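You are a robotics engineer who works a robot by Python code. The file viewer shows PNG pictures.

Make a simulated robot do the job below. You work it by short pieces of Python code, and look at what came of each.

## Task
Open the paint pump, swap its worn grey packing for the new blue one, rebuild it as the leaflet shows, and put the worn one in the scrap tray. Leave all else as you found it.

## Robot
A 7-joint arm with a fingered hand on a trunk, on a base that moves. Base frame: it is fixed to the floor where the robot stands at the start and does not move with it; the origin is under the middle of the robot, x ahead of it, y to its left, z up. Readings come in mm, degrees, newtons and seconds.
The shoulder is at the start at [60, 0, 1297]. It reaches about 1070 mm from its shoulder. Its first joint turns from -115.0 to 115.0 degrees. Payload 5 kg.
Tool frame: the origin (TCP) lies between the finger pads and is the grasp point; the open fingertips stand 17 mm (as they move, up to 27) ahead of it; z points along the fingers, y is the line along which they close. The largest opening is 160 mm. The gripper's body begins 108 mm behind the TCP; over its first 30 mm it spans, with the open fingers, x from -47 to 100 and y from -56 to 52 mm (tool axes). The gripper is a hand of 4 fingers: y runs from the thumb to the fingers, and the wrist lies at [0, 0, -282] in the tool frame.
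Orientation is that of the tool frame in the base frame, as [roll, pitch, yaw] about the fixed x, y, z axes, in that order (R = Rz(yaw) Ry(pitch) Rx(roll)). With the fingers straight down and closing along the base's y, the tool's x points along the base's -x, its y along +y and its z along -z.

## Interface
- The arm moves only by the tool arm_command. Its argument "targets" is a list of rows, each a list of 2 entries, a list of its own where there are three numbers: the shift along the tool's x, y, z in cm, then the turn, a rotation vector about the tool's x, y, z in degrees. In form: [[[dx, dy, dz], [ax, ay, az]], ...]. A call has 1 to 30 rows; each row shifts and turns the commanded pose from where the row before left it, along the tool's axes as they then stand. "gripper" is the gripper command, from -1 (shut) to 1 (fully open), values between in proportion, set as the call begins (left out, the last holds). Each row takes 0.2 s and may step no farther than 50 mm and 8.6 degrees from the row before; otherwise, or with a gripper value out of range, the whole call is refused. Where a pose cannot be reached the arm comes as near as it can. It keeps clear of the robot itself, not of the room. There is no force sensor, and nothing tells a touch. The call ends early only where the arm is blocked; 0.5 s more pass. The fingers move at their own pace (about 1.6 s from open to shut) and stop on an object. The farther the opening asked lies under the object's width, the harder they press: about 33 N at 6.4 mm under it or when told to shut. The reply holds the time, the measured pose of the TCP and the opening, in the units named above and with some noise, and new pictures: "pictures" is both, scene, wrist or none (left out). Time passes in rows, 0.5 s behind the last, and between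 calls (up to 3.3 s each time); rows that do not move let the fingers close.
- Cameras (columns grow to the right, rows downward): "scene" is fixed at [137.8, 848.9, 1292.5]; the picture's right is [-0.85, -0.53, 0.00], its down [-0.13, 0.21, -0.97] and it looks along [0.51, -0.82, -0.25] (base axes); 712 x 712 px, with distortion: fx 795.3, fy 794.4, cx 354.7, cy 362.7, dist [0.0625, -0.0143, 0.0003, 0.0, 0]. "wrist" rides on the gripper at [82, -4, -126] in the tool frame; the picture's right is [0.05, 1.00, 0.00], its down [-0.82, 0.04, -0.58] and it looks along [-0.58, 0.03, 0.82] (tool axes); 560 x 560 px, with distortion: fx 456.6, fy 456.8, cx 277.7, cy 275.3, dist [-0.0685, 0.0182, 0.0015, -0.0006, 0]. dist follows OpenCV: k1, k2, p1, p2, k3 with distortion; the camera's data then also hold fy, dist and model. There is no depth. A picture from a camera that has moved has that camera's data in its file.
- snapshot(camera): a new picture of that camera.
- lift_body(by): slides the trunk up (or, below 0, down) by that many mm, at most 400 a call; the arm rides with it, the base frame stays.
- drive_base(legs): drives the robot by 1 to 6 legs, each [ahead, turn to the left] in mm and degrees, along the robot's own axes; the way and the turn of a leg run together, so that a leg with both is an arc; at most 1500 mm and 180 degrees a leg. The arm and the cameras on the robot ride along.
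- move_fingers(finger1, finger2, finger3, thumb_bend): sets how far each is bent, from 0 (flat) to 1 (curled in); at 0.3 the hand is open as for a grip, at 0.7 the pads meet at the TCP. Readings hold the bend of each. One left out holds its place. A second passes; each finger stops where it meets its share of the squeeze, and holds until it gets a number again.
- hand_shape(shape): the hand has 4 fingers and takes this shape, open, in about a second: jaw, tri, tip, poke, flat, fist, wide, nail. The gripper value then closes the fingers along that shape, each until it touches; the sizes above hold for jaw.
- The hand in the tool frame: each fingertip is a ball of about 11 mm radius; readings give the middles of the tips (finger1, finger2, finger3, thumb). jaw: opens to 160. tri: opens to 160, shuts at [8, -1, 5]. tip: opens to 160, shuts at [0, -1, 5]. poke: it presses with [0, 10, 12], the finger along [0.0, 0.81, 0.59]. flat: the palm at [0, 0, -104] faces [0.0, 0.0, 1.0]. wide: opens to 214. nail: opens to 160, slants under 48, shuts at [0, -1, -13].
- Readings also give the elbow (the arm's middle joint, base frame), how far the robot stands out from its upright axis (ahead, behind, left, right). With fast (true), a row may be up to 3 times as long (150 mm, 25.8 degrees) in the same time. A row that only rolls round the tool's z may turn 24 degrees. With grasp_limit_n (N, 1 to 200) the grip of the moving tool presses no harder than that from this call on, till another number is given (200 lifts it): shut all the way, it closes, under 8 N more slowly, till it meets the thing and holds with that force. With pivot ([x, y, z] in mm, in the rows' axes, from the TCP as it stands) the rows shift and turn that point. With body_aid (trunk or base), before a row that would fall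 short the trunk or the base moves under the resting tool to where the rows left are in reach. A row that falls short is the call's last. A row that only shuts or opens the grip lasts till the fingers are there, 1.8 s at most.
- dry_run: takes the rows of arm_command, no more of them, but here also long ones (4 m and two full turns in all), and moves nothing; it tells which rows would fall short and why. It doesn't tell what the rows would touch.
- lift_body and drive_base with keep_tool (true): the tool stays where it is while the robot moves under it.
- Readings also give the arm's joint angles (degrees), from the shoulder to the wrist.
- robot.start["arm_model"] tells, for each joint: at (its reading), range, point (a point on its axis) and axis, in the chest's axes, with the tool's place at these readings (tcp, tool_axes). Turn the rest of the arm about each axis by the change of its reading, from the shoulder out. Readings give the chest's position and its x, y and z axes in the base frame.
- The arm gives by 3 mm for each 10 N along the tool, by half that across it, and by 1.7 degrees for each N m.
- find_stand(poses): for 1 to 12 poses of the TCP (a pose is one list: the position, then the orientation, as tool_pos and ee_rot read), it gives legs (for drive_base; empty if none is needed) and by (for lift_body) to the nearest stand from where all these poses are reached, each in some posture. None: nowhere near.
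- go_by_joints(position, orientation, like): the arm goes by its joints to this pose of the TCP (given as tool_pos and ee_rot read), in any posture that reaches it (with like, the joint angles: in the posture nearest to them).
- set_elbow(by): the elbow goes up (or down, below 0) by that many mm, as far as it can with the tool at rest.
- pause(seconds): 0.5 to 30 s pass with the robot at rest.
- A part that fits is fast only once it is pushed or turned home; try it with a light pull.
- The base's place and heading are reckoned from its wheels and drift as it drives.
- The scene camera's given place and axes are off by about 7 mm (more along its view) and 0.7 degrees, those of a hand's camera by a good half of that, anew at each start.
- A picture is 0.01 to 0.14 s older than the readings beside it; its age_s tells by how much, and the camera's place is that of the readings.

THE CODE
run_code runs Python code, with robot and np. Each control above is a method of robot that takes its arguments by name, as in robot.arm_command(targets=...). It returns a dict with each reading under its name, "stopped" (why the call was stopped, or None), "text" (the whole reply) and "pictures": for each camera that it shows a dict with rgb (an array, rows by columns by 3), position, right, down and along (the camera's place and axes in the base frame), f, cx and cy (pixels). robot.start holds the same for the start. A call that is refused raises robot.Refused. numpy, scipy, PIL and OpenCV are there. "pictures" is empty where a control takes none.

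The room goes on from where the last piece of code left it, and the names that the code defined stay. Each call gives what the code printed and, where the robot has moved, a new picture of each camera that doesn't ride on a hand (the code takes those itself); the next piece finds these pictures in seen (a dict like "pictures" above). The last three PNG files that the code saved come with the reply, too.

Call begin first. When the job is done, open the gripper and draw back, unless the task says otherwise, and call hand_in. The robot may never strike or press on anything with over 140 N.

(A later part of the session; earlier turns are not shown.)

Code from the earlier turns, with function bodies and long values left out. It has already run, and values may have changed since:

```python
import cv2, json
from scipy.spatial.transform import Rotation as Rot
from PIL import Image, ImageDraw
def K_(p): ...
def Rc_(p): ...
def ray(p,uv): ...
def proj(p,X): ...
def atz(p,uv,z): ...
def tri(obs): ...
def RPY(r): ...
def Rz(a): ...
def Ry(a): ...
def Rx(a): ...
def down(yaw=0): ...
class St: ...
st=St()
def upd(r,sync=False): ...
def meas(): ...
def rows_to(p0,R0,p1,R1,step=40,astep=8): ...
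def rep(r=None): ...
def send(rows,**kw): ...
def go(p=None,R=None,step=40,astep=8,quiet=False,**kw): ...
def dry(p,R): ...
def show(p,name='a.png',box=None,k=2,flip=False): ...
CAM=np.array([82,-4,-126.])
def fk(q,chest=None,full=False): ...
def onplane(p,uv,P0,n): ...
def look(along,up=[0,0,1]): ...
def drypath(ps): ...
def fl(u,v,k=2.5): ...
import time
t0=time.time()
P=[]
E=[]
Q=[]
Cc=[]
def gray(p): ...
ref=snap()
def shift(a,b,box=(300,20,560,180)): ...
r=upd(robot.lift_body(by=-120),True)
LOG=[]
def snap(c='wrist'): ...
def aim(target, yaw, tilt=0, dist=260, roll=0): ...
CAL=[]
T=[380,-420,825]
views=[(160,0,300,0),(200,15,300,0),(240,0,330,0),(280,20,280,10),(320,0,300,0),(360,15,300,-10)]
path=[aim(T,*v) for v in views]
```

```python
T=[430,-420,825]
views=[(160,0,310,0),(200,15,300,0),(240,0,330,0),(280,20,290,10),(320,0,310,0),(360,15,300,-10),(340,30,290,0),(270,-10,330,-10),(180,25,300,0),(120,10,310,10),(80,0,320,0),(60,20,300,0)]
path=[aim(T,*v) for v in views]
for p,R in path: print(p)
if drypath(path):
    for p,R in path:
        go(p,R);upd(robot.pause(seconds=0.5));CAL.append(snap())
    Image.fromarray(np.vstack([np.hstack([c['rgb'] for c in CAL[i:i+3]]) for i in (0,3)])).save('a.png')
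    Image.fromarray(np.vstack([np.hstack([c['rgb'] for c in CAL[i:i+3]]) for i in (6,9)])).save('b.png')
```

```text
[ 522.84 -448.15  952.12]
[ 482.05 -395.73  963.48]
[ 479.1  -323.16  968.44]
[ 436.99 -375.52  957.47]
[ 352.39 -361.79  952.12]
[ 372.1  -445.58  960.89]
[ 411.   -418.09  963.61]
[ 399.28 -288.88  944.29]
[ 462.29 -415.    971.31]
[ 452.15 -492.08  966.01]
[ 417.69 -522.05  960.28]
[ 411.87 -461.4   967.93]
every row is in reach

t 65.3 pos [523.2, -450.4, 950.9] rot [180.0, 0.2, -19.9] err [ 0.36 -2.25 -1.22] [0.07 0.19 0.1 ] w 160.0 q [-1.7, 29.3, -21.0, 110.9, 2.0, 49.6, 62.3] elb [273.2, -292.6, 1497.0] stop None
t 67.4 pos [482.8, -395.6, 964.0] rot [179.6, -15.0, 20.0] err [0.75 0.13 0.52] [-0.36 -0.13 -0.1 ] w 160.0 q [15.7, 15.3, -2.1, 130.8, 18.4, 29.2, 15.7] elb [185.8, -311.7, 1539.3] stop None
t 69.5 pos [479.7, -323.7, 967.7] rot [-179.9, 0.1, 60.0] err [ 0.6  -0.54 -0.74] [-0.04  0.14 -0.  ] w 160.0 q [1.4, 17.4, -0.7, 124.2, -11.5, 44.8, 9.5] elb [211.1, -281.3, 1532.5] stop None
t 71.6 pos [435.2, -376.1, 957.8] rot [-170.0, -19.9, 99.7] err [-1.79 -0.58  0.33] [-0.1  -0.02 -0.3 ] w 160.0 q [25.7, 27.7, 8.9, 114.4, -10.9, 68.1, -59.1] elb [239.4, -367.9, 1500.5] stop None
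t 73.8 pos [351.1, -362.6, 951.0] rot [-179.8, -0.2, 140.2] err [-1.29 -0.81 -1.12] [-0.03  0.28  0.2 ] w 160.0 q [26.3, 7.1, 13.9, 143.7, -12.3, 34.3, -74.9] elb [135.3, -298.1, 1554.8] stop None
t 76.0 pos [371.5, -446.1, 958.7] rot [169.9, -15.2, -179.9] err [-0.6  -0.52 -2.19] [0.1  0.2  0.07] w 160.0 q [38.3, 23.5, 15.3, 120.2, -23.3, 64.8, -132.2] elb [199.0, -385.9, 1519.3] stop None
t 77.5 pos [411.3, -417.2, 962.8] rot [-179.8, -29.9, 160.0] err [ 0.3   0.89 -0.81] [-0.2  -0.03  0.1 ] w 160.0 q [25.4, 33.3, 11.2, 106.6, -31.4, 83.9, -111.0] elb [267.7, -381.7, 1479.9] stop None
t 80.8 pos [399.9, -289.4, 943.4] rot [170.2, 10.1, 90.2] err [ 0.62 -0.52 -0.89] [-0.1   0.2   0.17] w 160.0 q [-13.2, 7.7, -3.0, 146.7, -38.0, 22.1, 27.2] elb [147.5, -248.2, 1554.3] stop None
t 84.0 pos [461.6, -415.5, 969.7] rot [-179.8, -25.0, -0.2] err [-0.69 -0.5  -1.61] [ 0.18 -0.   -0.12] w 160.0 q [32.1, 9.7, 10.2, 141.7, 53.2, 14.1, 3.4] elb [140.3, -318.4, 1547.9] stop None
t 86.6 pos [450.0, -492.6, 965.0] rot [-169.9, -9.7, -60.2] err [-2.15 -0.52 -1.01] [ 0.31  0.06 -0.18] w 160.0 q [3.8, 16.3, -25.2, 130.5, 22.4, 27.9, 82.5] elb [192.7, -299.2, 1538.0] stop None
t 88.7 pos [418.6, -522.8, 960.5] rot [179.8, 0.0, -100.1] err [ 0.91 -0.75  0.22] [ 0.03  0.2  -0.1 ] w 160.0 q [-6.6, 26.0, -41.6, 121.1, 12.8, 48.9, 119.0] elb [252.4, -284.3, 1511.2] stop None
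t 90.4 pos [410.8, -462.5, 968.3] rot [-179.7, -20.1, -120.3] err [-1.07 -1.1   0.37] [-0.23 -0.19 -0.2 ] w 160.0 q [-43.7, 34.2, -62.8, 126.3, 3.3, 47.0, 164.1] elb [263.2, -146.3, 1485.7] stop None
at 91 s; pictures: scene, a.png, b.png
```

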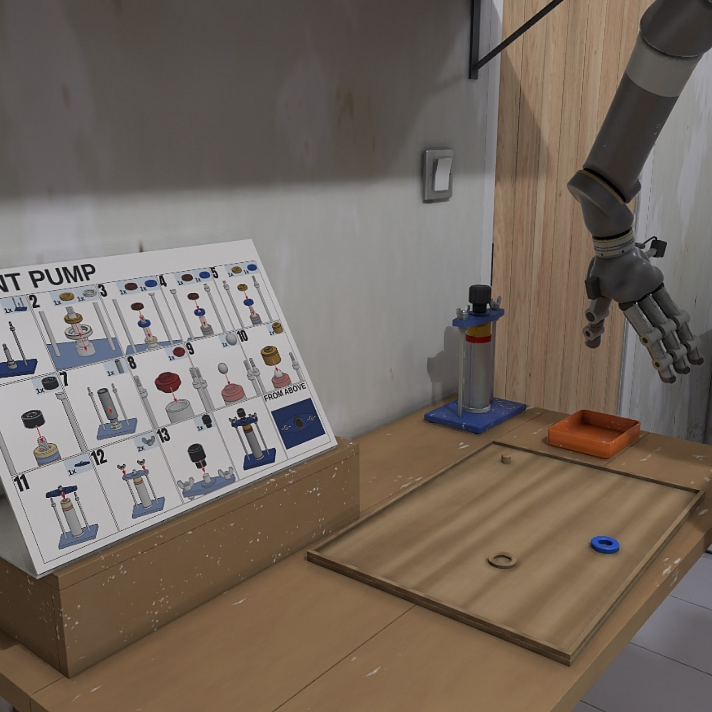

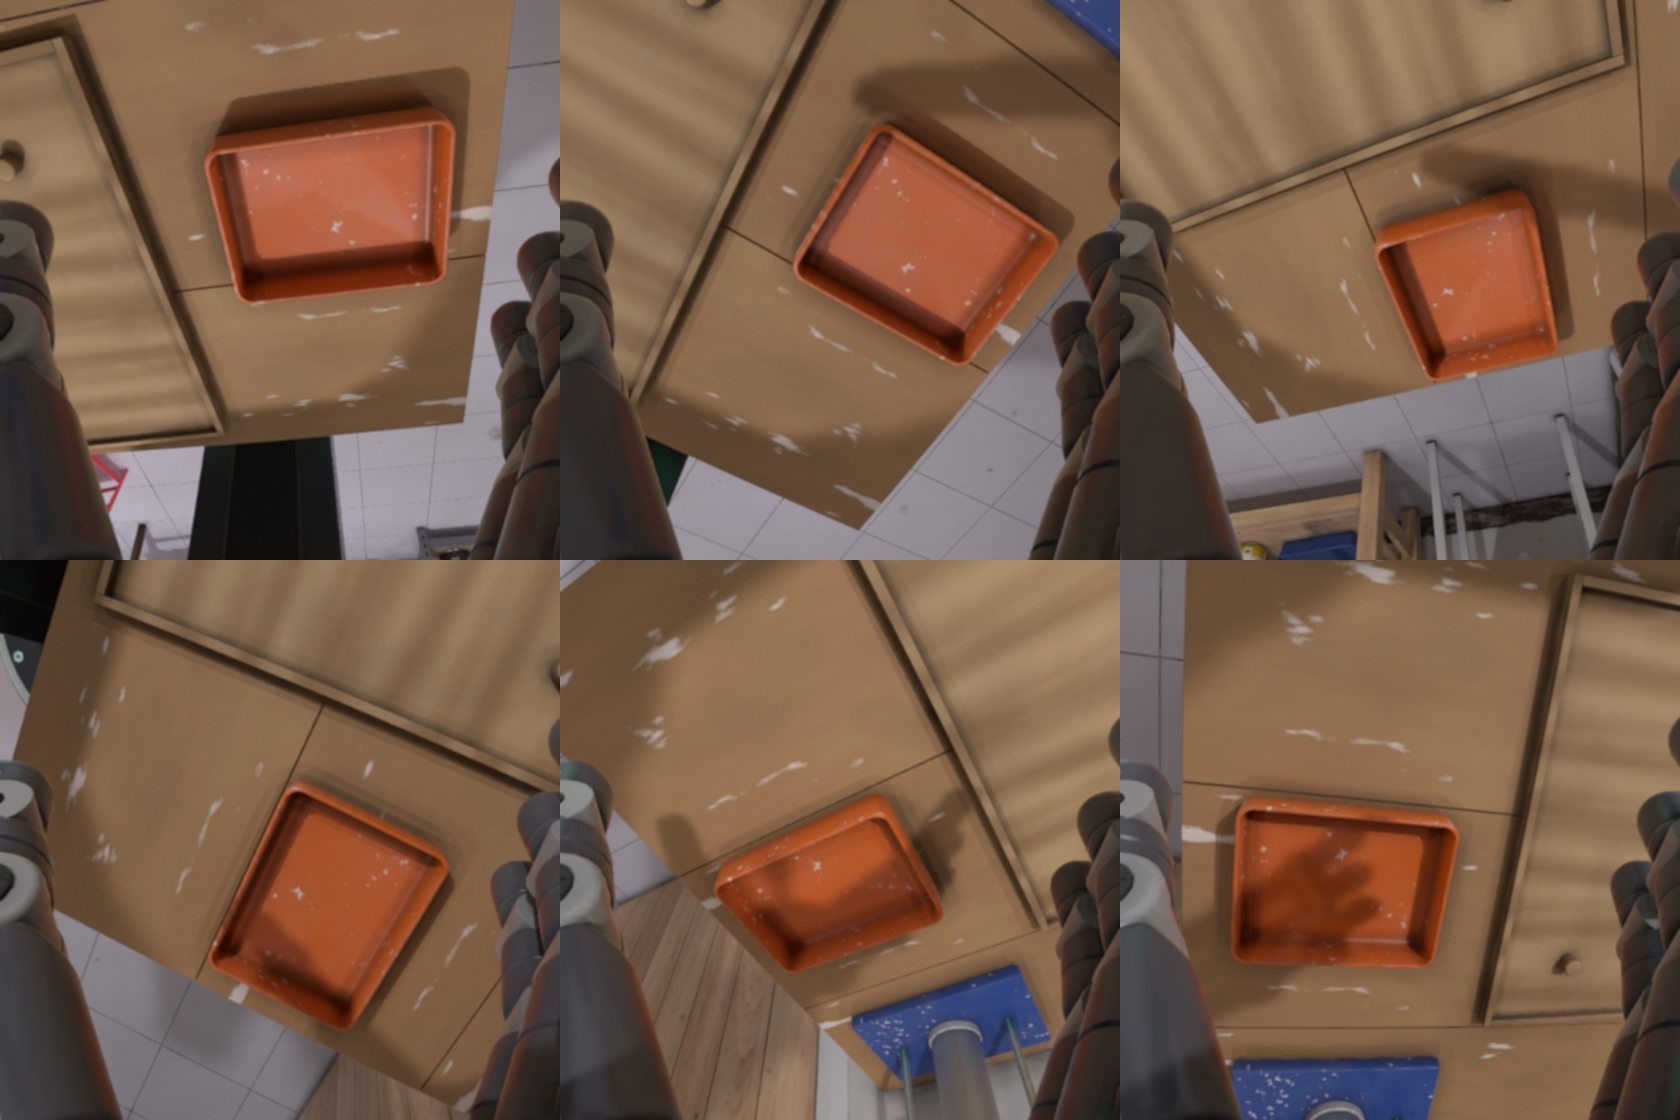

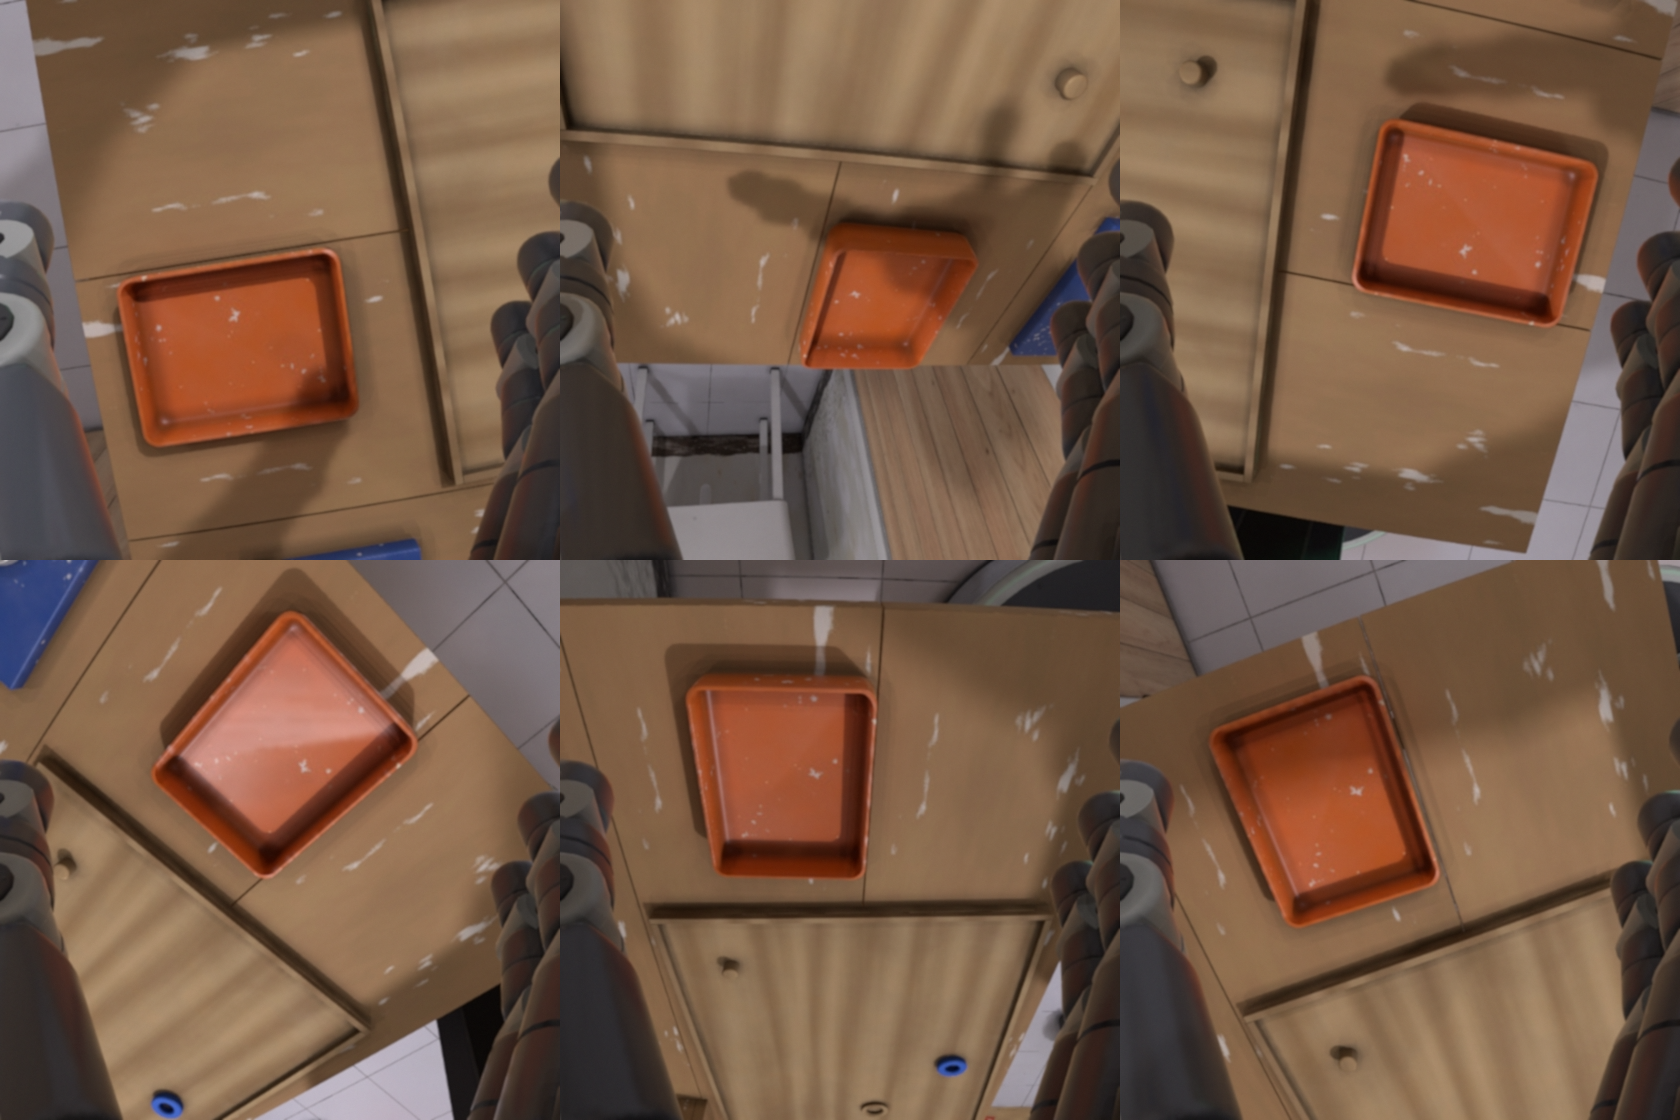

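```python
from scipy.optimize import least_squares
from scipy import ndimage as ndi
# nominal mount from data
ms=[]
for c in CAL:
    p,R=c['meas'];ms.append((R.T@(np.array(c['position'])-p),Rc_(c)@R))
C0=np.mean([m[0] for m in ms],0);RC0=Rot.from_matrix([m[1] for m in ms]).mean().as_matrix();print(C0,np.std([m[0] for m in ms],0),RC0)
HE={'C':C0.copy(),'R':RC0.copy(),'off':np.zeros(3)}
def camat(c,p,R,C=None,RC=None):
    C=HE['C'] if C is None else C;RC=HE['R'] if RC is None else RC
    d=dict(c);d['position']=p+R@C;M=RC@R.T;d['right'],d['down'],d['along']=M;return d
def rect(c,x0,x1,y0,y1,z,res=0.5):
    xs=np.arange(x0,x1,res);ys=np.arange(y0,y1,res);X,Y=np.meshgrid(xs,ys)
    P=np.stack([X.ravel(),Y.ravel(),np.full(X.size,z)],1);uv=projf(c,P).reshape(X.shape+(2,)).astype(np.float32)
    return cv2.remap(c['rgb'],uv[...,0],uv[...,1],cv2.INTER_CUBIC)
def projf(c,P):
    P=np.asarray(P,float);q=(P-np.array(c['position']))@Rc_(c).T;z=np.maximum(q[...,2],1e-3);x=q[...,0]/z;y=q[...,1]/z
    k1,k2,p1,p2,k3=c['dist'];r2=np.minimum(x*x+y*y,4);g=1+k1*r2+k2*r2*r2
    return np.stack([c['f']*(x*g+2*p1*x*y+p2*(r2+2*x*x))+c['cx'],c['fy']*(y*g+p1*(r2+2*y*y)+2*p2*x*y)+c['cy']],-1)
rs=[rect(camat(c,*c['meas']),200,700,-600,-250,825) for c in CAL]
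Image.fromarray(np.vstack([np.hstack([rs[6],rs[8]]),np.hstack([rs[3],rs[10]])])).save('a.png')
```

```text
[  81.09   -4.49 -125.5 ] [1.16 0.77 1.15] [[ 0.05  1.   -0.  ]
 [-0.82  0.04 -0.58]
 [-0.58  0.03  0.82]]
at 91 s; pictures: a.png
```

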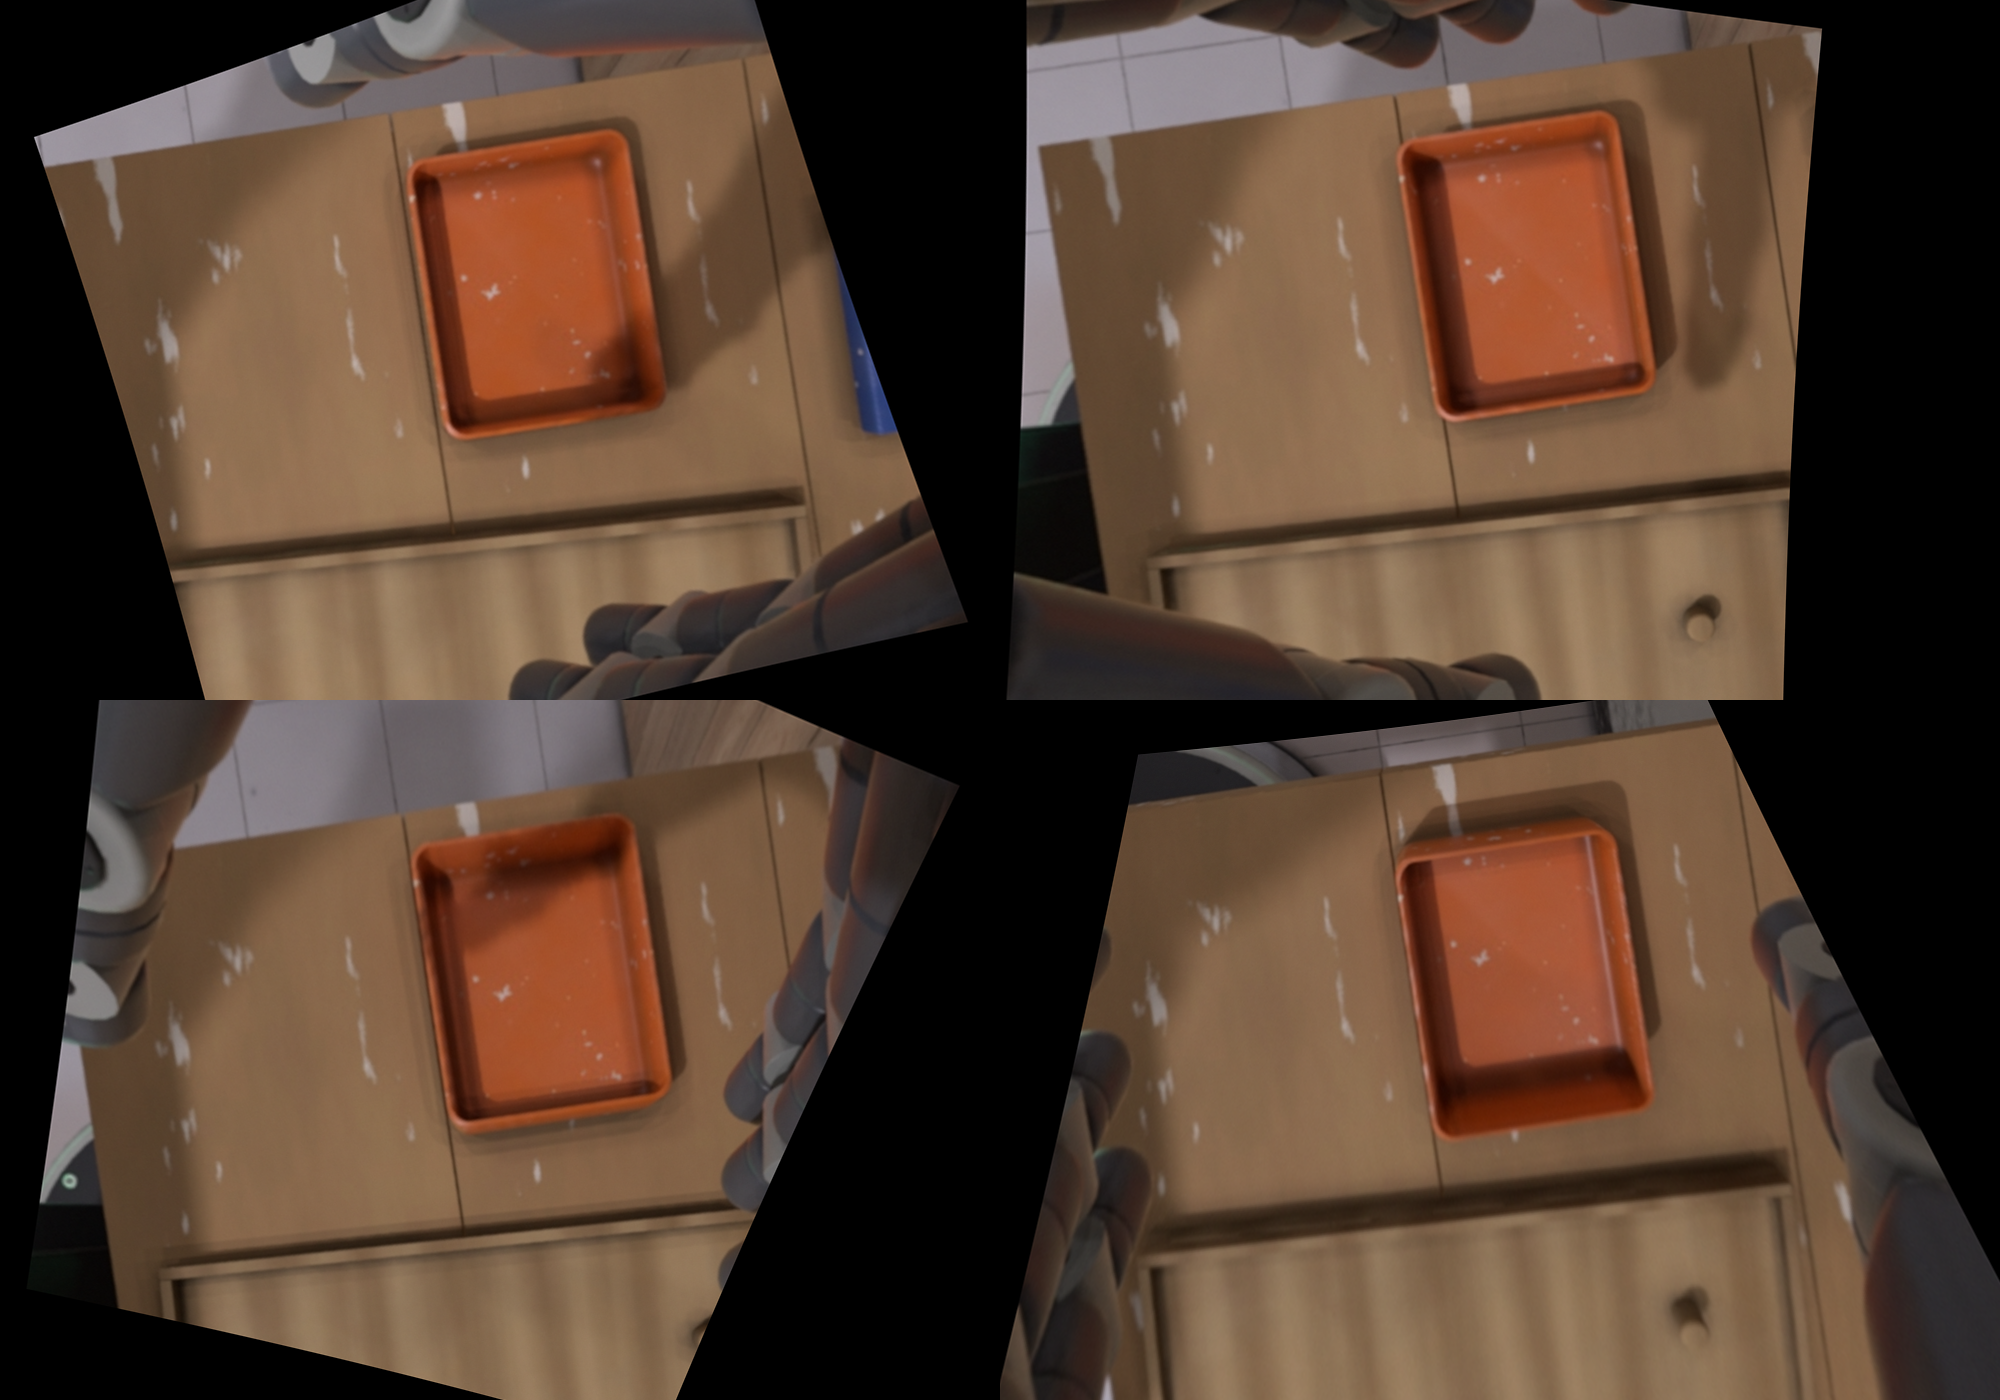

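```python
def hp(im):
    b=np.log(im[...,2].astype(np.float32)+10);return b-cv2.GaussianBlur(b,(0,0),8)
feat_px=[(225,260),(167,340),(176,422),(208,467),(174,519),(339,258),(356,365),(399,429),(526,467),(491,292),(479,195),(582,350),(692,200),(711,310),(754,375),(115,225),(765,107)]
def pose_of(c,off): return c['cmd'][0]+off,c['cmd'][1]
ref=camat(CAL[6],*CAL[6]['meas'])
refuv=[projf(ref,[200+u*.5,-600+v*.5,825]) for u,v in feat_px]
PT=np.array([[200+u*.5,-600+v*.5,825.] for u,v in feat_px])
def match(cams,PT,srch,hw=11):
    obs=[]
    for j,X in enumerate(PT):
        X=atz(cams[6],refuv[j],X[2])
        t=hp(rect(cams[6],X[0]-hw-15,X[0]+hw+15,X[1]-hw-15,X[1]+hw+15,X[2]))[30:-30,30:-30]
        for i,c in enumerate(cams):
            uv=projf(c,X)
            if not(15<uv[0]<545 and 15<uv[1]<545): continue
            w=hw+srch
            im=hp(rect(c,X[0]-w-15,X[0]+w+15,X[1]-w-15,X[1]+w+15,X[2]))[30:-30,30:-30]
            m=cv2.matchTemplate(im,t,cv2.TM_CCOEFF_NORMED);_,mx,_,(a,b)=cv2.minMaxLoc(m)
            if mx<0.75 or a==0 or b==0 or a==m.shape[1]-1 or b==m.shape[0]-1: continue
            da=0.5*(m[b,a-1]-m[b,a+1])/(m[b,a-1]-2*mx+m[b,a+1]);db=0.5*(m[b-1,a]-m[b+1,a])/(m[b-1,a]-2*mx+m[b+1,a])
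            Y=X+np.array([(a+da)*.5-srch,(b+db)*.5-srch,0]);obs.append((i,j,projf(c,Y)))
    return obs
N=len(CAL);M=len(PT)
def unpack(x):
    C=C0+x[:3];RC=Rot.from_rotvec(x[3:6],degrees=True).as_matrix()@RC0;off=x[6:9];d=x[9:9+6*N].reshape(N,6);P=x[9+6*N:].reshape(M,3)
    cams=[camat(c,c['cmd'][0]+off+d[i,:3],Rot.from_rotvec(d[i,3:],degrees=True).as_matrix()@c['cmd'][1],C,RC) for i,c in enumerate(CAL)]
    return C,RC,off,d,P,cams
def res(x,obs):
    C,RC,off,d,P,cams=unpack(x);r=[]
    for i,j,uv in obs: r+=list((projf(cams[i],P[j])-uv)/0.3)
    for i,c in enumerate(CAL):
        r+=list(d[i,:3]/0.5)+list(d[i,3:]/0.15)+list((c['cmd'][0]+off+d[i,:3]-c['meas'][0])/0.8)
        r+=list((Rot.from_matrix(c['meas'][1]@c['cmd'][1].T).as_rotvec(degrees=True)-d[i,3:])/0.12)
    r+=list((P-PT).ravel()/100)
    return np.array(r)
x=np.concatenate([np.zeros(9+6*N),PT.ravel()])
for srch in (22,5,3):
    C,RC,off,d,P,cams=unpack(x);obs=match(cams,P,srch)
    sol=least_squares(res,x,args=(obs,),loss='soft_l1',f_scale=2,max_nfev=25);x=sol.x
    C,RC,off,d,P,cams=unpack(x);rr=res(x,obs)[:2*len(obs)]*0.3
    print(len(obs),np.median(abs(rr)),C,x[3:6],off)
print(d);print(P)
cov=np.linalg.inv(sol.jac.T@sol.jac);print(np.sqrt(np.diag(cov))[:9])
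```

```text
161 0.0959851895124757 [  70.52   -5.45 -123.92] [-0.56  0.55  0.06] [0.17 1.24 0.55]
160 0.058114302736612444 [  74.82   -6.82 -118.78] [-0.55  0.37  0.37] [-0.31 -0.74 -0.88]
161 0.04279026447986212 [  74.93   -6.78 -118.99] [-0.57  0.38  0.36] [-0.3  -0.74 -0.89]
[[ 0.15 -0.   -0.47  0.05 -0.04  0.12]
 [ 1.19 -0.37  0.33 -0.13  0.08 -0.25]
 [-0.08 -0.26  0.05 -0.    0.19 -0.04]
 [-1.1  -0.02 -0.    0.07 -0.04 -0.1 ]
 [-0.92 -0.03 -0.72  0.02  0.36  0.07]
 [ 0.06  0.22 -0.43  0.05  0.1  -0.04]
 [ 0.42  0.23 -0.02 -0.09 -0.1   0.07]
 [ 1.27  0.5  -0.1  -0.05  0.14  0.16]
 [-0.35  0.06 -0.13  0.07  0.07  0.07]
 [-0.55  0.1   0.26  0.07  0.07 -0.05]
 [ 0.5   0.22  0.46  0.02 -0.01 -0.1 ]
 [-0.3  -0.79  0.81 -0.14 -0.05 -0.13]]
[[ 305.42 -478.91  800.44]
 [ 274.21 -436.49  800.45]
 [ 278.85 -392.82  800.47]
 [ 295.84 -368.85  800.47]
 [ 287.   -340.5   825.  ]
 [ 366.2  -479.53  800.46]
 [ 374.91 -422.61  800.45]
 [ 397.51 -388.55  800.56]
 [ 464.48 -368.    800.65]
 [ 446.25 -460.44  803.35]
 [ 440.32 -511.28  803.58]
 [ 493.55 -429.73  803.38]
 [ 552.86 -508.57  800.54]
 [ 562.39 -450.47  800.4 ]
 [ 584.59 -416.04  800.44]
 [ 246.67 -497.96  800.53]
 [ 582.5  -546.5   825.  ]]
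[2.11 0.56 3.27 0.05 0.1  0.18 0.31 0.29 0.3 ]
at 91 s; pictures: none, as the robot has not moved
```

```python
T=[410,-430,801]
views=[(90,20,300,0),(90,55,280,0),(100,70,300,0),(120,50,260,0),(150,10,300,0),(230,20,300,0),(260,55,280,0),(250,70,300,0),(280,45,250,0),(270,-20,400,0)]
path=[aim(T,*v) for v in views]
for p,R in path: print(p,p+R@[0,0,-282])
if drypath(path):
    n0=len(CAL)
    for p,R in path:
        go(p,R);upd(robot.pause(seconds=0.5));CAL.append(snap())
    Image.fromarray(np.vstack([np.hstack([c['rgb'][::2,::2] for c in CAL[n0+i:n0+i+5]]) for i in (0,5)])).save('a.png')
```

```text
[ 415.   -474.92  943.93] [ 415.   -378.47 1208.93]
[ 414.4  -391.57  925.03] [ 414.4  -160.57 1086.78]
[ 400.92 -349.74  927.29] [ 354.91  -88.77 1023.74]
[ 402.1  -408.72  908.57] [ 294.09 -221.64 1089.84]
[ 472.31 -460.2   933.96] [ 429.9  -435.72 1211.68]
[ 435.05 -392.37  943.93] [ 373.05 -466.26 1208.93]
[ 398.99 -467.08  925.03] [ 358.88 -694.57 1086.78]
[ 377.73 -504.05  927.29] [ 287.1  -753.06 1023.74]
[ 408.5  -441.66  900.26] [ 443.13 -638.04 1099.66]
[ 402.   -221.56  938.61] [ 402.   -125.11 1203.6 ]
would fall short: row 4, 5, 6, 7, 8, 9, 10, 11, 12 (row 4: joint 4 at its end (1 is at the shoulder); short by 25.0 mm and 12.0 degrees; another posture of the arm reaches the last pose; with body_aid the robot looks for a place from which the rows are in reach)
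at 91 s; pictures: scene
```

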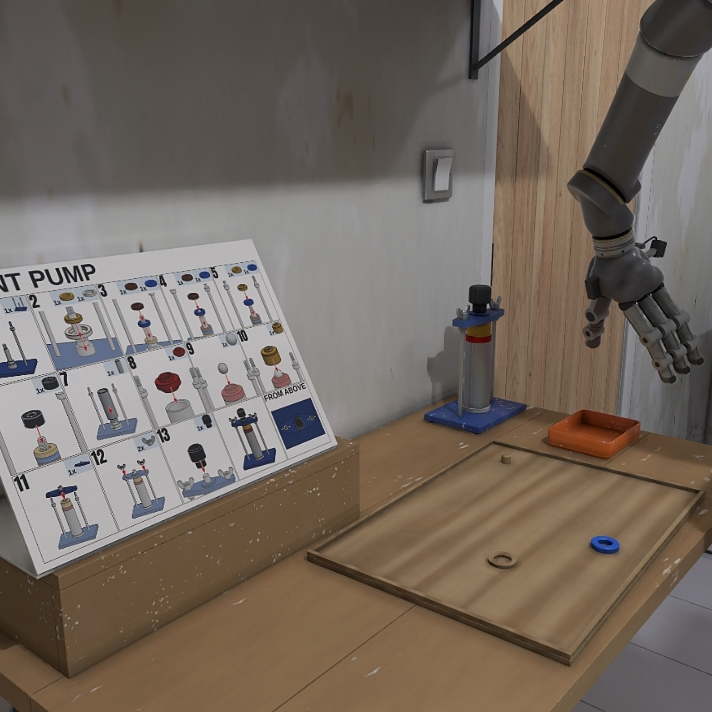

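```python
views=[(90,20,300,0),(90,55,280,0),(90,70,300,0),(90,40,260,0),(150,10,300,0),(230,20,300,0),(260,55,280,0),(255,70,300,0),(280,45,250,0),(270,-20,400,0)]
path=[aim(T,*v) for v in views]
if drypath(path):
    n0=len(CAL)
    for p,R in path:
        go(p,R);upd(robot.pause(seconds=0.5));CAL.append(snap())
    Image.fromarray(np.vstack([np.hstack([c['rgb'][::2,::2] for c in CAL[n0+i:n0+i+5]]) for i in (0,5)])).save('a.png')
```

```text
every row is in reach

t 92.2 pos [414.6, -476.1, 944.4] rot [179.8, -20.0, -90.1] err [-0.4  -1.18  0.47] [ 0.    0.19 -0.17] w 160.0 q [-38.4, 29.0, -56.1, 133.6, 5.7, 26.5, 143.0] elb [251.1, -177.5, 1505.4] stop None
t 94.2 pos [414.8, -391.4, 924.9] rot [-179.5, -55.0, -90.7] err [ 0.4   0.17 -0.13] [-0.   -0.29 -0.29] w 160.0 q [-81.7, 70.8, -65.6, 133.1, 10.4, 35.2, 173.6] elb [188.4, 93.8, 1288.1] stop None
t 95.6 pos [412.6, -349.1, 927.5] rot [-178.7, -70.1, -91.4] err [-2.4   0.28  0.21] [-0.11 -0.44 -0.18] w 160.0 q [-94.5, 89.2, -67.2, 126.4, 9.1, 54.2, 173.3] elb [107.1, 129.1, 1161.3] stop None
t 97.3 pos [412.5, -427.6, 909.8] rot [180.0, -40.1, -90.3] err [-1.3  -0.96 -1.02] [-0.1  0.  -0.3] w 160.0 q [-71.7, 65.9, -70.7, 136.7, 42.5, 30.8, 133.7] elb [241.5, 51.4, 1325.0] stop None
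t 100.0 pos [472.8, -460.6, 934.5] rot [180.0, -10.1, -29.9] err [ 0.49 -0.4   0.54] [-0.05 -0.09  0.1 ] w 160.0 q [-12.3, 24.1, -34.8, 127.8, 24.0, 28.9, 59.4] elb [246.1, -263.2, 1513.8] stop None
t 103.2 pos [435.8, -394.2, 944.7] rot [179.8, -19.9, 50.0] err [ 0.75 -1.83  0.77] [-0.2  -0.08 -0.07] w 160.0 q [26.1, 17.3, -0.6, 133.7, 29.4, 38.0, -37.1] elb [184.6, -344.1, 1533.9] stop None
t 105.3 pos [396.6, -467.5, 925.5] rot [179.8, -54.8, 80.1] err [-2.39 -0.42  0.47] [-0.22 -0.08 -0.06] w 160.0 q [55.1, 46.6, 7.7, 105.3, 5.9, 88.2, -92.1] elb [208.9, -526.0, 1412.2] stop None
t 106.6 pos [384.7, -510.0, 926.0] rot [179.5, -70.0, 75.2] err [ 0.4  -3.42 -1.29] [-0.04 -0.17 -0.27] w 160.0 q [64.3, 58.1, 10.3, 94.4, -0.6, 106.1, -100.0] elb [175.3, -585.1, 1347.2] stop None
t 108.5 pos [409.6, -443.2, 898.4] rot [179.5, -44.7, 100.4] err [ 1.1  -1.54 -1.86] [-0.23 -0.4   0.05] w 160.0 q [45.4, 46.6, 9.5, 103.0, -4.1, 82.4, -90.3] elb [252.9, -495.9, 1414.1] stop None
t 111.2 pos [403.0, -223.3, 936.1] rot [179.9, 20.0, 89.9] err [ 1.   -1.74 -2.51] [-0.   -0.09 -0.07] w 160.0 q [-25.2, 17.5, 2.3, 135.3, -43.7, 45.4, 36.4] elb [203.0, -211.2, 1531.8] stop None
at 112 s; pictures: scene, a.png
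```

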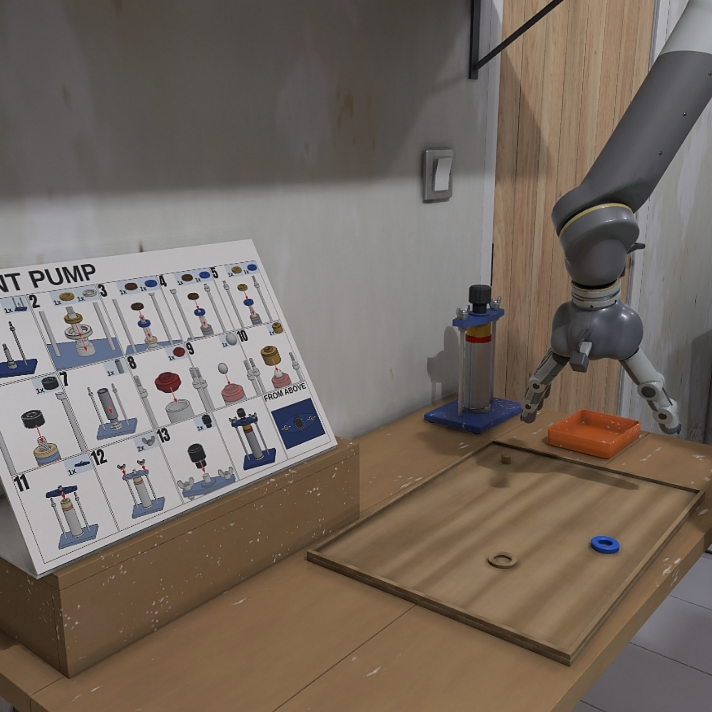

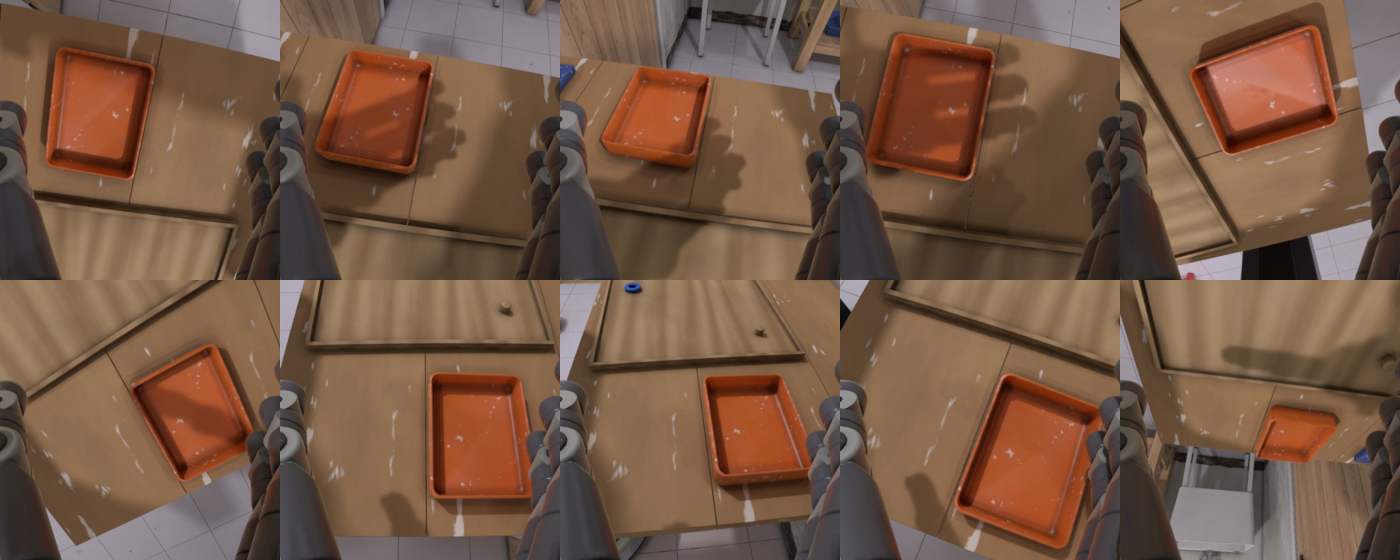

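```python
Pprev=P.copy();Pprev[[4,16],2]=800.5
N=len(CAL);x=np.concatenate([x[:9],np.zeros(6*N),Pprev.ravel()]);PT=Pprev.copy()
for srch in (8,3):
    C,RC,off,d,P,cams=unpack(x);obs=match(cams,P,srch)
    sol=least_squares(res,x,args=(obs,),loss='soft_l1',f_scale=2,max_nfev=20);x=sol.x
    C,RC,off,d,P,cams=unpack(x);rr=res(x,obs)[:2*len(obs)]*0.3
    print(len(obs),np.median(abs(rr)),C,x[3:6],off)
print(d);print(P)
cov=np.linalg.inv(sol.jac.T@sol.jac);print(np.sqrt(np.diag(cov))[:9])
# compare with FK of joints
ch=np.mean([c['chest'] for c in CAL],0);print(ch,np.std([c['chest'] for c in CAL],0))
for i,c in enumerate(CAL):
    p,R=fk(c['q'],ch);print(p-(c['cmd'][0]+off+d[i,:3]),c['meas'][0]-(c['cmd'][0]+off+d[i,:3]),np.array(c['chest'])-ch)
```

```text
277 0.11862919855792597 [  75.1    -6.69 -119.58] [-0.6   0.4   0.26] [ 0.06 -0.84 -0.62]
276 0.06379594660933208 [  80.13   -6.91 -126.51] [-0.55  0.42  0.2 ] [-0.17 -0.91 -0.74]
[[ 0.08  0.01 -0.72  0.1  -0.03  0.12]
 [ 1.17 -0.25  0.08 -0.11  0.08 -0.22]
 [ 0.09  0.16  0.41  0.01  0.23 -0.  ]
 [-1.25  0.06 -0.43  0.09 -0.01 -0.06]
 [-1.03  0.15 -0.66  0.02  0.4   0.11]
 [ 0.03  0.37 -0.62  0.06  0.11  0.  ]
 [ 0.37  0.36 -0.48 -0.07 -0.08  0.1 ]
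 [ 1.16  1.05  0.22 -0.05  0.18  0.2 ]
 [-0.3   0.21 -0.36  0.08  0.09  0.12]
 [-0.52  0.2   0.26  0.08  0.06  0.  ]
 [ 0.46  0.15  0.69  0.01 -0.04 -0.06]
 [-0.28 -0.71  0.65 -0.15 -0.02 -0.09]
 [-0.03 -0.35  0.29 -0.1   0.11 -0.31]
 [ 1.05  0.6   1.03 -0.05 -0.04 -0.26]
 [-0.35  0.2   0.53 -0.06 -0.29 -0.17]
 [-0.59 -0.03  0.16 -0.19 -0.1  -0.25]
 [-0.02  0.18  0.58 -0.02 -0.03 -0.05]
 [ 0.   -0.16  0.58 -0.03  0.03 -0.16]
 [-1.65  0.08 -0.23 -0.2   0.08 -0.16]
 [ 0.3  -1.76 -0.13 -0.06 -0.13 -0.27]
 [ 1.64 -0.38 -1.23 -0.21 -0.32  0.  ]
 [-0.08 -1.09 -1.    0.1  -0.07 -0.07]]
[[ 301.62 -480.46  800.06]
 [ 269.62 -436.63  800.16]
 [ 274.41 -391.7   800.08]
 [ 291.99 -367.02  800.1 ]
 [ 287.   -340.5   800.5 ]
 [ 364.22 -481.21  800.  ]
 [ 373.32 -422.57  799.95]
 [ 396.7  -387.52  800.06]
 [ 465.72 -366.5   800.38]
 [ 446.76 -461.7   803.05]
 [ 440.56 -514.07  803.28]
 [ 495.53 -430.16  803.08]
 [ 556.48 -511.48  800.09]
 [ 566.3  -451.63  800.17]
 [ 589.33 -416.22  800.05]
 [ 240.89 -499.97  799.94]
 [ 582.5  -546.5   800.5 ]]
[0.69 0.2  1.01 0.04 0.04 0.07 0.22 0.23 0.23]
[  -2.62 -251.82 1175.8 ] [0.62 0.54 1.94]
[-0.61 -0.1  -1.78] [ 0.35 -1.15  0.24] [0.82 0.92 0.7 ]
[-0.36  0.06 -1.12] [ 0.95 -0.51 -0.12] [0.82 0.92 0.7 ]
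[-0.01  0.63 -0.73] [ 0.29  0.21 -0.42] [0.82 0.92 0.7 ]
[ 0.3   0.57 -0.46] [-0.27  0.17  1.4 ] [0.92 0.82 0.7 ]
[ 0.33  0.2  -0.55] [-0.18  0.05  0.38] [-0.18 -0.08  0.6 ]
[-0.15  0.93 -0.39] [-0.35  0.32 -0.94] [-0.18 -0.28  0.6 ]
[ 0.17  0.72 -0.79] [-0.6   1.04 -0.99] [ 0.02 -0.58  1.1 ]
[ 0.51  0.67 -0.72] [-0.37 -0.56 -0.37] [ 0.02 -0.48  1.1 ]
[-0.52  0.25 -1.12] [-0.02  0.6  -0.41] [ 0.02 -0.58  1.1 ]
[ 0.11  0.26 -0.38] [-1.16  0.38 -0.63] [ 0.02 -0.58  1.1 ]
[-0.33  0.33 -1.  ] [ 0.61 -0.19 -0.24] [-0.08 -0.58  1.1 ]
[-0.24  0.79 -0.67] [-0.42 -0.38  1.25] [ 0.02 -0.58  1.1 ]
[-0.13  0.06 -0.88] [-0.2  -0.02  0.81] [ 0.02 -0.58  1.5 ]
[ 0.24  0.69 -0.68] [ 0.52  2.38 -0.82] [0.02 0.52 1.  ]
[0.12 0.84 8.09] [0.22 1.19 0.61] [-0.38  0.72 -8.1 ]
[0.2  0.2  0.56] [-0.64 -0.52 -0.25] [-1.28  0.02 -1.  ]
[0.68 0.04 0.88] [0.48 0.03 0.49] [-1.28 -0.18 -1.  ]
[-0.03  0.66  0.09] [ 0.72 -1.05  0.82] [-1.28 -0.18 -1.  ]
[-0.18  0.5   0.43] [-0.47 -0.89  0.13] [ 0.22 -0.08 -0.4 ]
[ 0.39  0.46 -0.1 ] [ 0.07 -0.85 -0.32] [ 0.32 -0.08 -0.4 ]
[0.38 0.08 0.87] [-0.27  0.05  0.41] [ 0.32 -0.08 -0.4 ]
[-0.19 -0.21 -0.15] [ 0.75  0.56 -0.67] [ 0.32  0.12 -0.9 ]
at 112 s; pictures: none, as the robot has not moved
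```

```python
HE['C']=C.copy();HE['R']=RC.copy()
st.p=st.p+off
CH=np.array([-2.65,-252.2,1175.45]);st.trav=st.last['trunk travel left (down, up)'][0];st.zs=[]
_upd0=upd
def upd(r,sync=False):
    st.last=r
    tr=r['trunk travel left (down, up)'][0]
    if abs(tr-st.trav)>1.5:
        print('trunk moved',st.trav,tr);CH[2]+=st.trav-tr;st.trav=tr;st.zs=[]
    p,R=fk(r['joint angles'],CH);m=np.array(r['tool_pos'],float)
    LOG.append((r['time'],m-p,p.copy()))
    Rm=RPY(r['ee_rot']);R=Rot.from_matrix(R).as_matrix()
    st.e=p+0.25*(m-p);st.eR=Rot.from_matrix([R,R,Rm]).mean().as_matrix()
    if sync: st.p=st.e.copy();st.R=st.eR.copy()
    return r
def snap(c='wrist'):
    p=dict(robot.snapshot(camera=c)['pictures'][c]);p['cmd']=(st.p.copy(),st.R.copy());p['est']=(st.e.copy(),st.eR.copy());p['tips']=st.last['fingertips']
    if c=='wrist': p=camat(p,st.e,st.eR)
    elif 'SC' in globals(): p.update(SC)
    return p
def rep(r=None):
    r=r or st.last
    e=Rot.from_matrix(st.eR@st.R.T).as_rotvec(degrees=True)
    print('t',r['time'],'est',st.e,'err',st.e-st.p,e,'w',r['width'],'q',r['joint angles'],'elbz',r['elbow'][2],('STOP '+str(r['stopped'])) if r['stopped'] else '')
upd(st.last)
def aim(target,yaw,tilt=0,dist=260,roll=0):
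    R=down(yaw)@Ry(tilt)@Rx(roll)
    a=R@HE['R'][2];c=np.array(target)-a*dist
    return c-R@HE['C'],R
PV=[]
path=[([430,-330,1050],down(320)),aim([690,-465,930],353.5,-20,330)]
print(path[-1][0])
if drypath(path):
    for p,R in path: go(p,R)
    PV.append(snap());show(PV[-1],'a.png',k=2.5,flip=True)
```

```text
[ 540.2  -448.52 1029.16]
every row is in reach

t 113.6 est [ 430.21 -330.17 1050.21] err [ 0.21 -0.17  0.21] [ 0.09 -0.28 -0.01] w 160.0 q [3.1, 2.5, -1.3, 128.6, -14.8, 56.8, -76.3] elbz 1560.9 
t 115.1 est [ 540.32 -449.21 1028.52] err [ 0.12 -0.69 -0.64] [-0.19  0.26 -0.15] w 160.0 q [18.3, 12.6, 0.3, 122.6, 5.0, 30.7, -126.3] elbz 1545.1
at 115 s; pictures: scene, a.png
```

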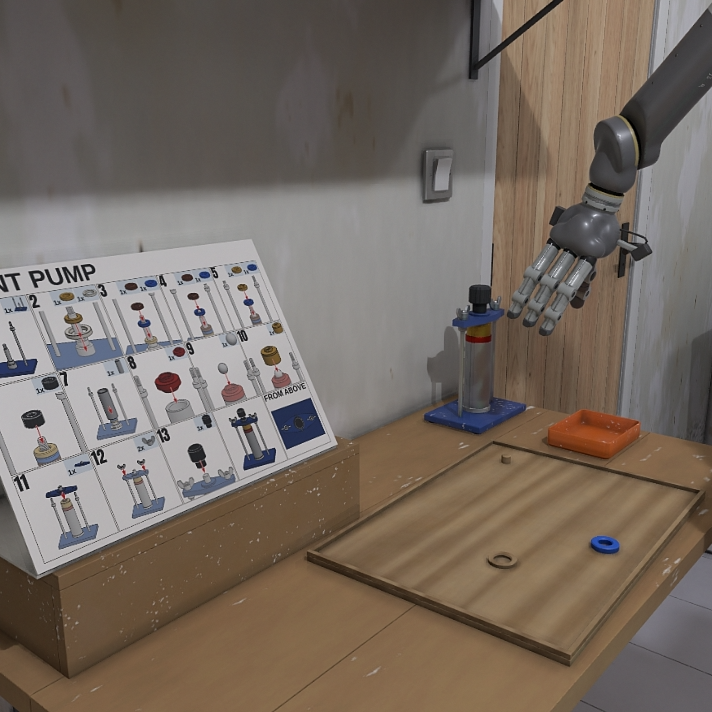

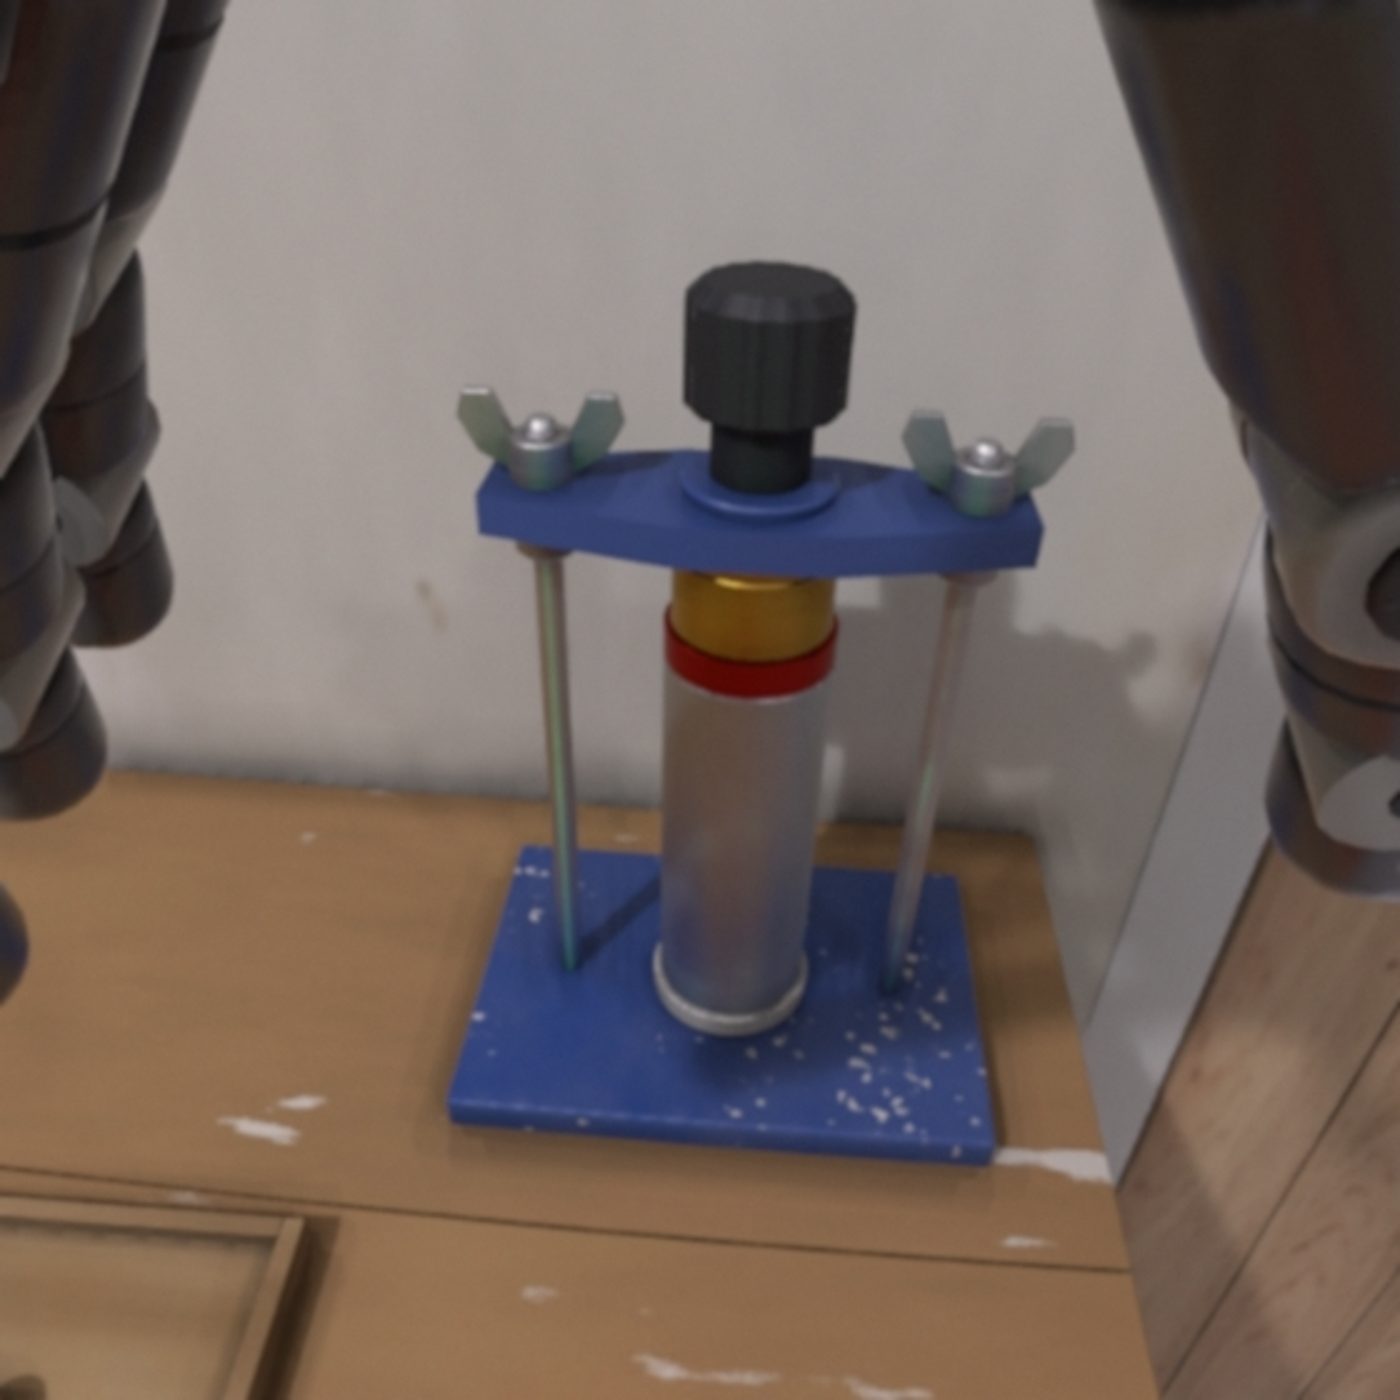

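```python
V=PV[0]
for n,uv,z in [('rodL',(570,966),818),('rodR',(890,992),818),('plate',(452,1100),818),('plate',(992,1142),818),('plate',(523,848),818),('plate',(957,877),818),('wall',(120,772),800),('wall',(1030,832),800)]:
    print(n,atz(V,fl(*uv),z))
path=[aim([705,-480,1010],300,-10,290),aim([705,-480,1010],353.5,10,250),aim([705,-480,1010],390,-10,290)]
for p,R in path: print(p,p+R@[0,101,0],p+R@[30,101,0],p+R@[-30,101,0],p+R@[0,-106,0])
```

```text
rodL [ 693.17 -423.14  818.  ]
rodR [ 676.33 -532.46  818.  ]
plate [ 639.82 -387.9   818.  ]
plate [ 616.34 -551.91  818.  ]
plate [ 754.32 -403.57  818.  ]
plate [ 731.1  -569.77  818.  ]
wall [ 829.69 -218.57  800.  ]
wall [ 775.17 -615.93  800.  ]
[ 653.75 -390.58 1105.4 ] [ 741.22 -340.08 1105.4 ] [ 726.45 -314.49 1100.19] [ 755.99 -365.67 1110.6 ] [ 561.95 -443.58 1105.4 ]
[ 657.94 -473.39 1098.56] [ 669.37 -373.04 1098.56] [ 640.02 -369.7  1103.77] [ 698.72 -376.39 1093.35] [ 645.94 -578.71 1098.56]
[ 615.58 -531.25 1105.4 ] [ 565.08 -443.78 1105.4 ] [ 539.49 -458.55 1100.19] [ 590.67 -429.01 1110.6 ] [ 668.58 -623.05 1105.4 ]
at 115 s; pictures: none, as the robot has not moved
```

```python
path=[aim([685,-478,1010],300,-10,280),aim([685,-478,1010],352,15,250),aim([685,-478,1010],390,-10,280)]
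for p,R in path: print(p)
go([540,-448,1110],quiet=True)
if drypath(path):
    for i,(p,R) in enumerate(path):
        go(p,R);PV.append(snap());show(PV[-1],'abc'[i]+'.png',k=2.5,flip=True)
```

```text
[ 637.46 -394.56 1098.29]
[ 645.95 -471.26 1102.37]
[ 601.56 -525.54 1098.29]
every row is in reach

t 118.0 est [ 636.81 -393.54 1097.86] err [-0.66  1.01 -0.43] [-0.17 -0.21 -0.43] w 160.0 q [-2.0, 23.9, -6.2, 92.4, -24.7, 67.3, -55.0] elbz 1514.5 
t 120.0 est [ 645.3  -471.33 1104.04] err [-0.65 -0.07  1.67] [ 0.24 -0.14 -0.05] w 160.0 q [13.3, 45.6, 2.2, 56.2, -41.3, 113.7, -137.2] elbz 1417.1 
t 121.7 est [ 601.12 -527.6  1098.2 ] err [-0.44 -2.06 -0.08] [-0.46 -0.09  0.06] w 160.0 q [35.2, 26.9, 15.7, 88.7, -18.1, 70.1, -168.0] elbz 1502.1
at 122 s; pictures: scene, a.png, b.png, c.png
```

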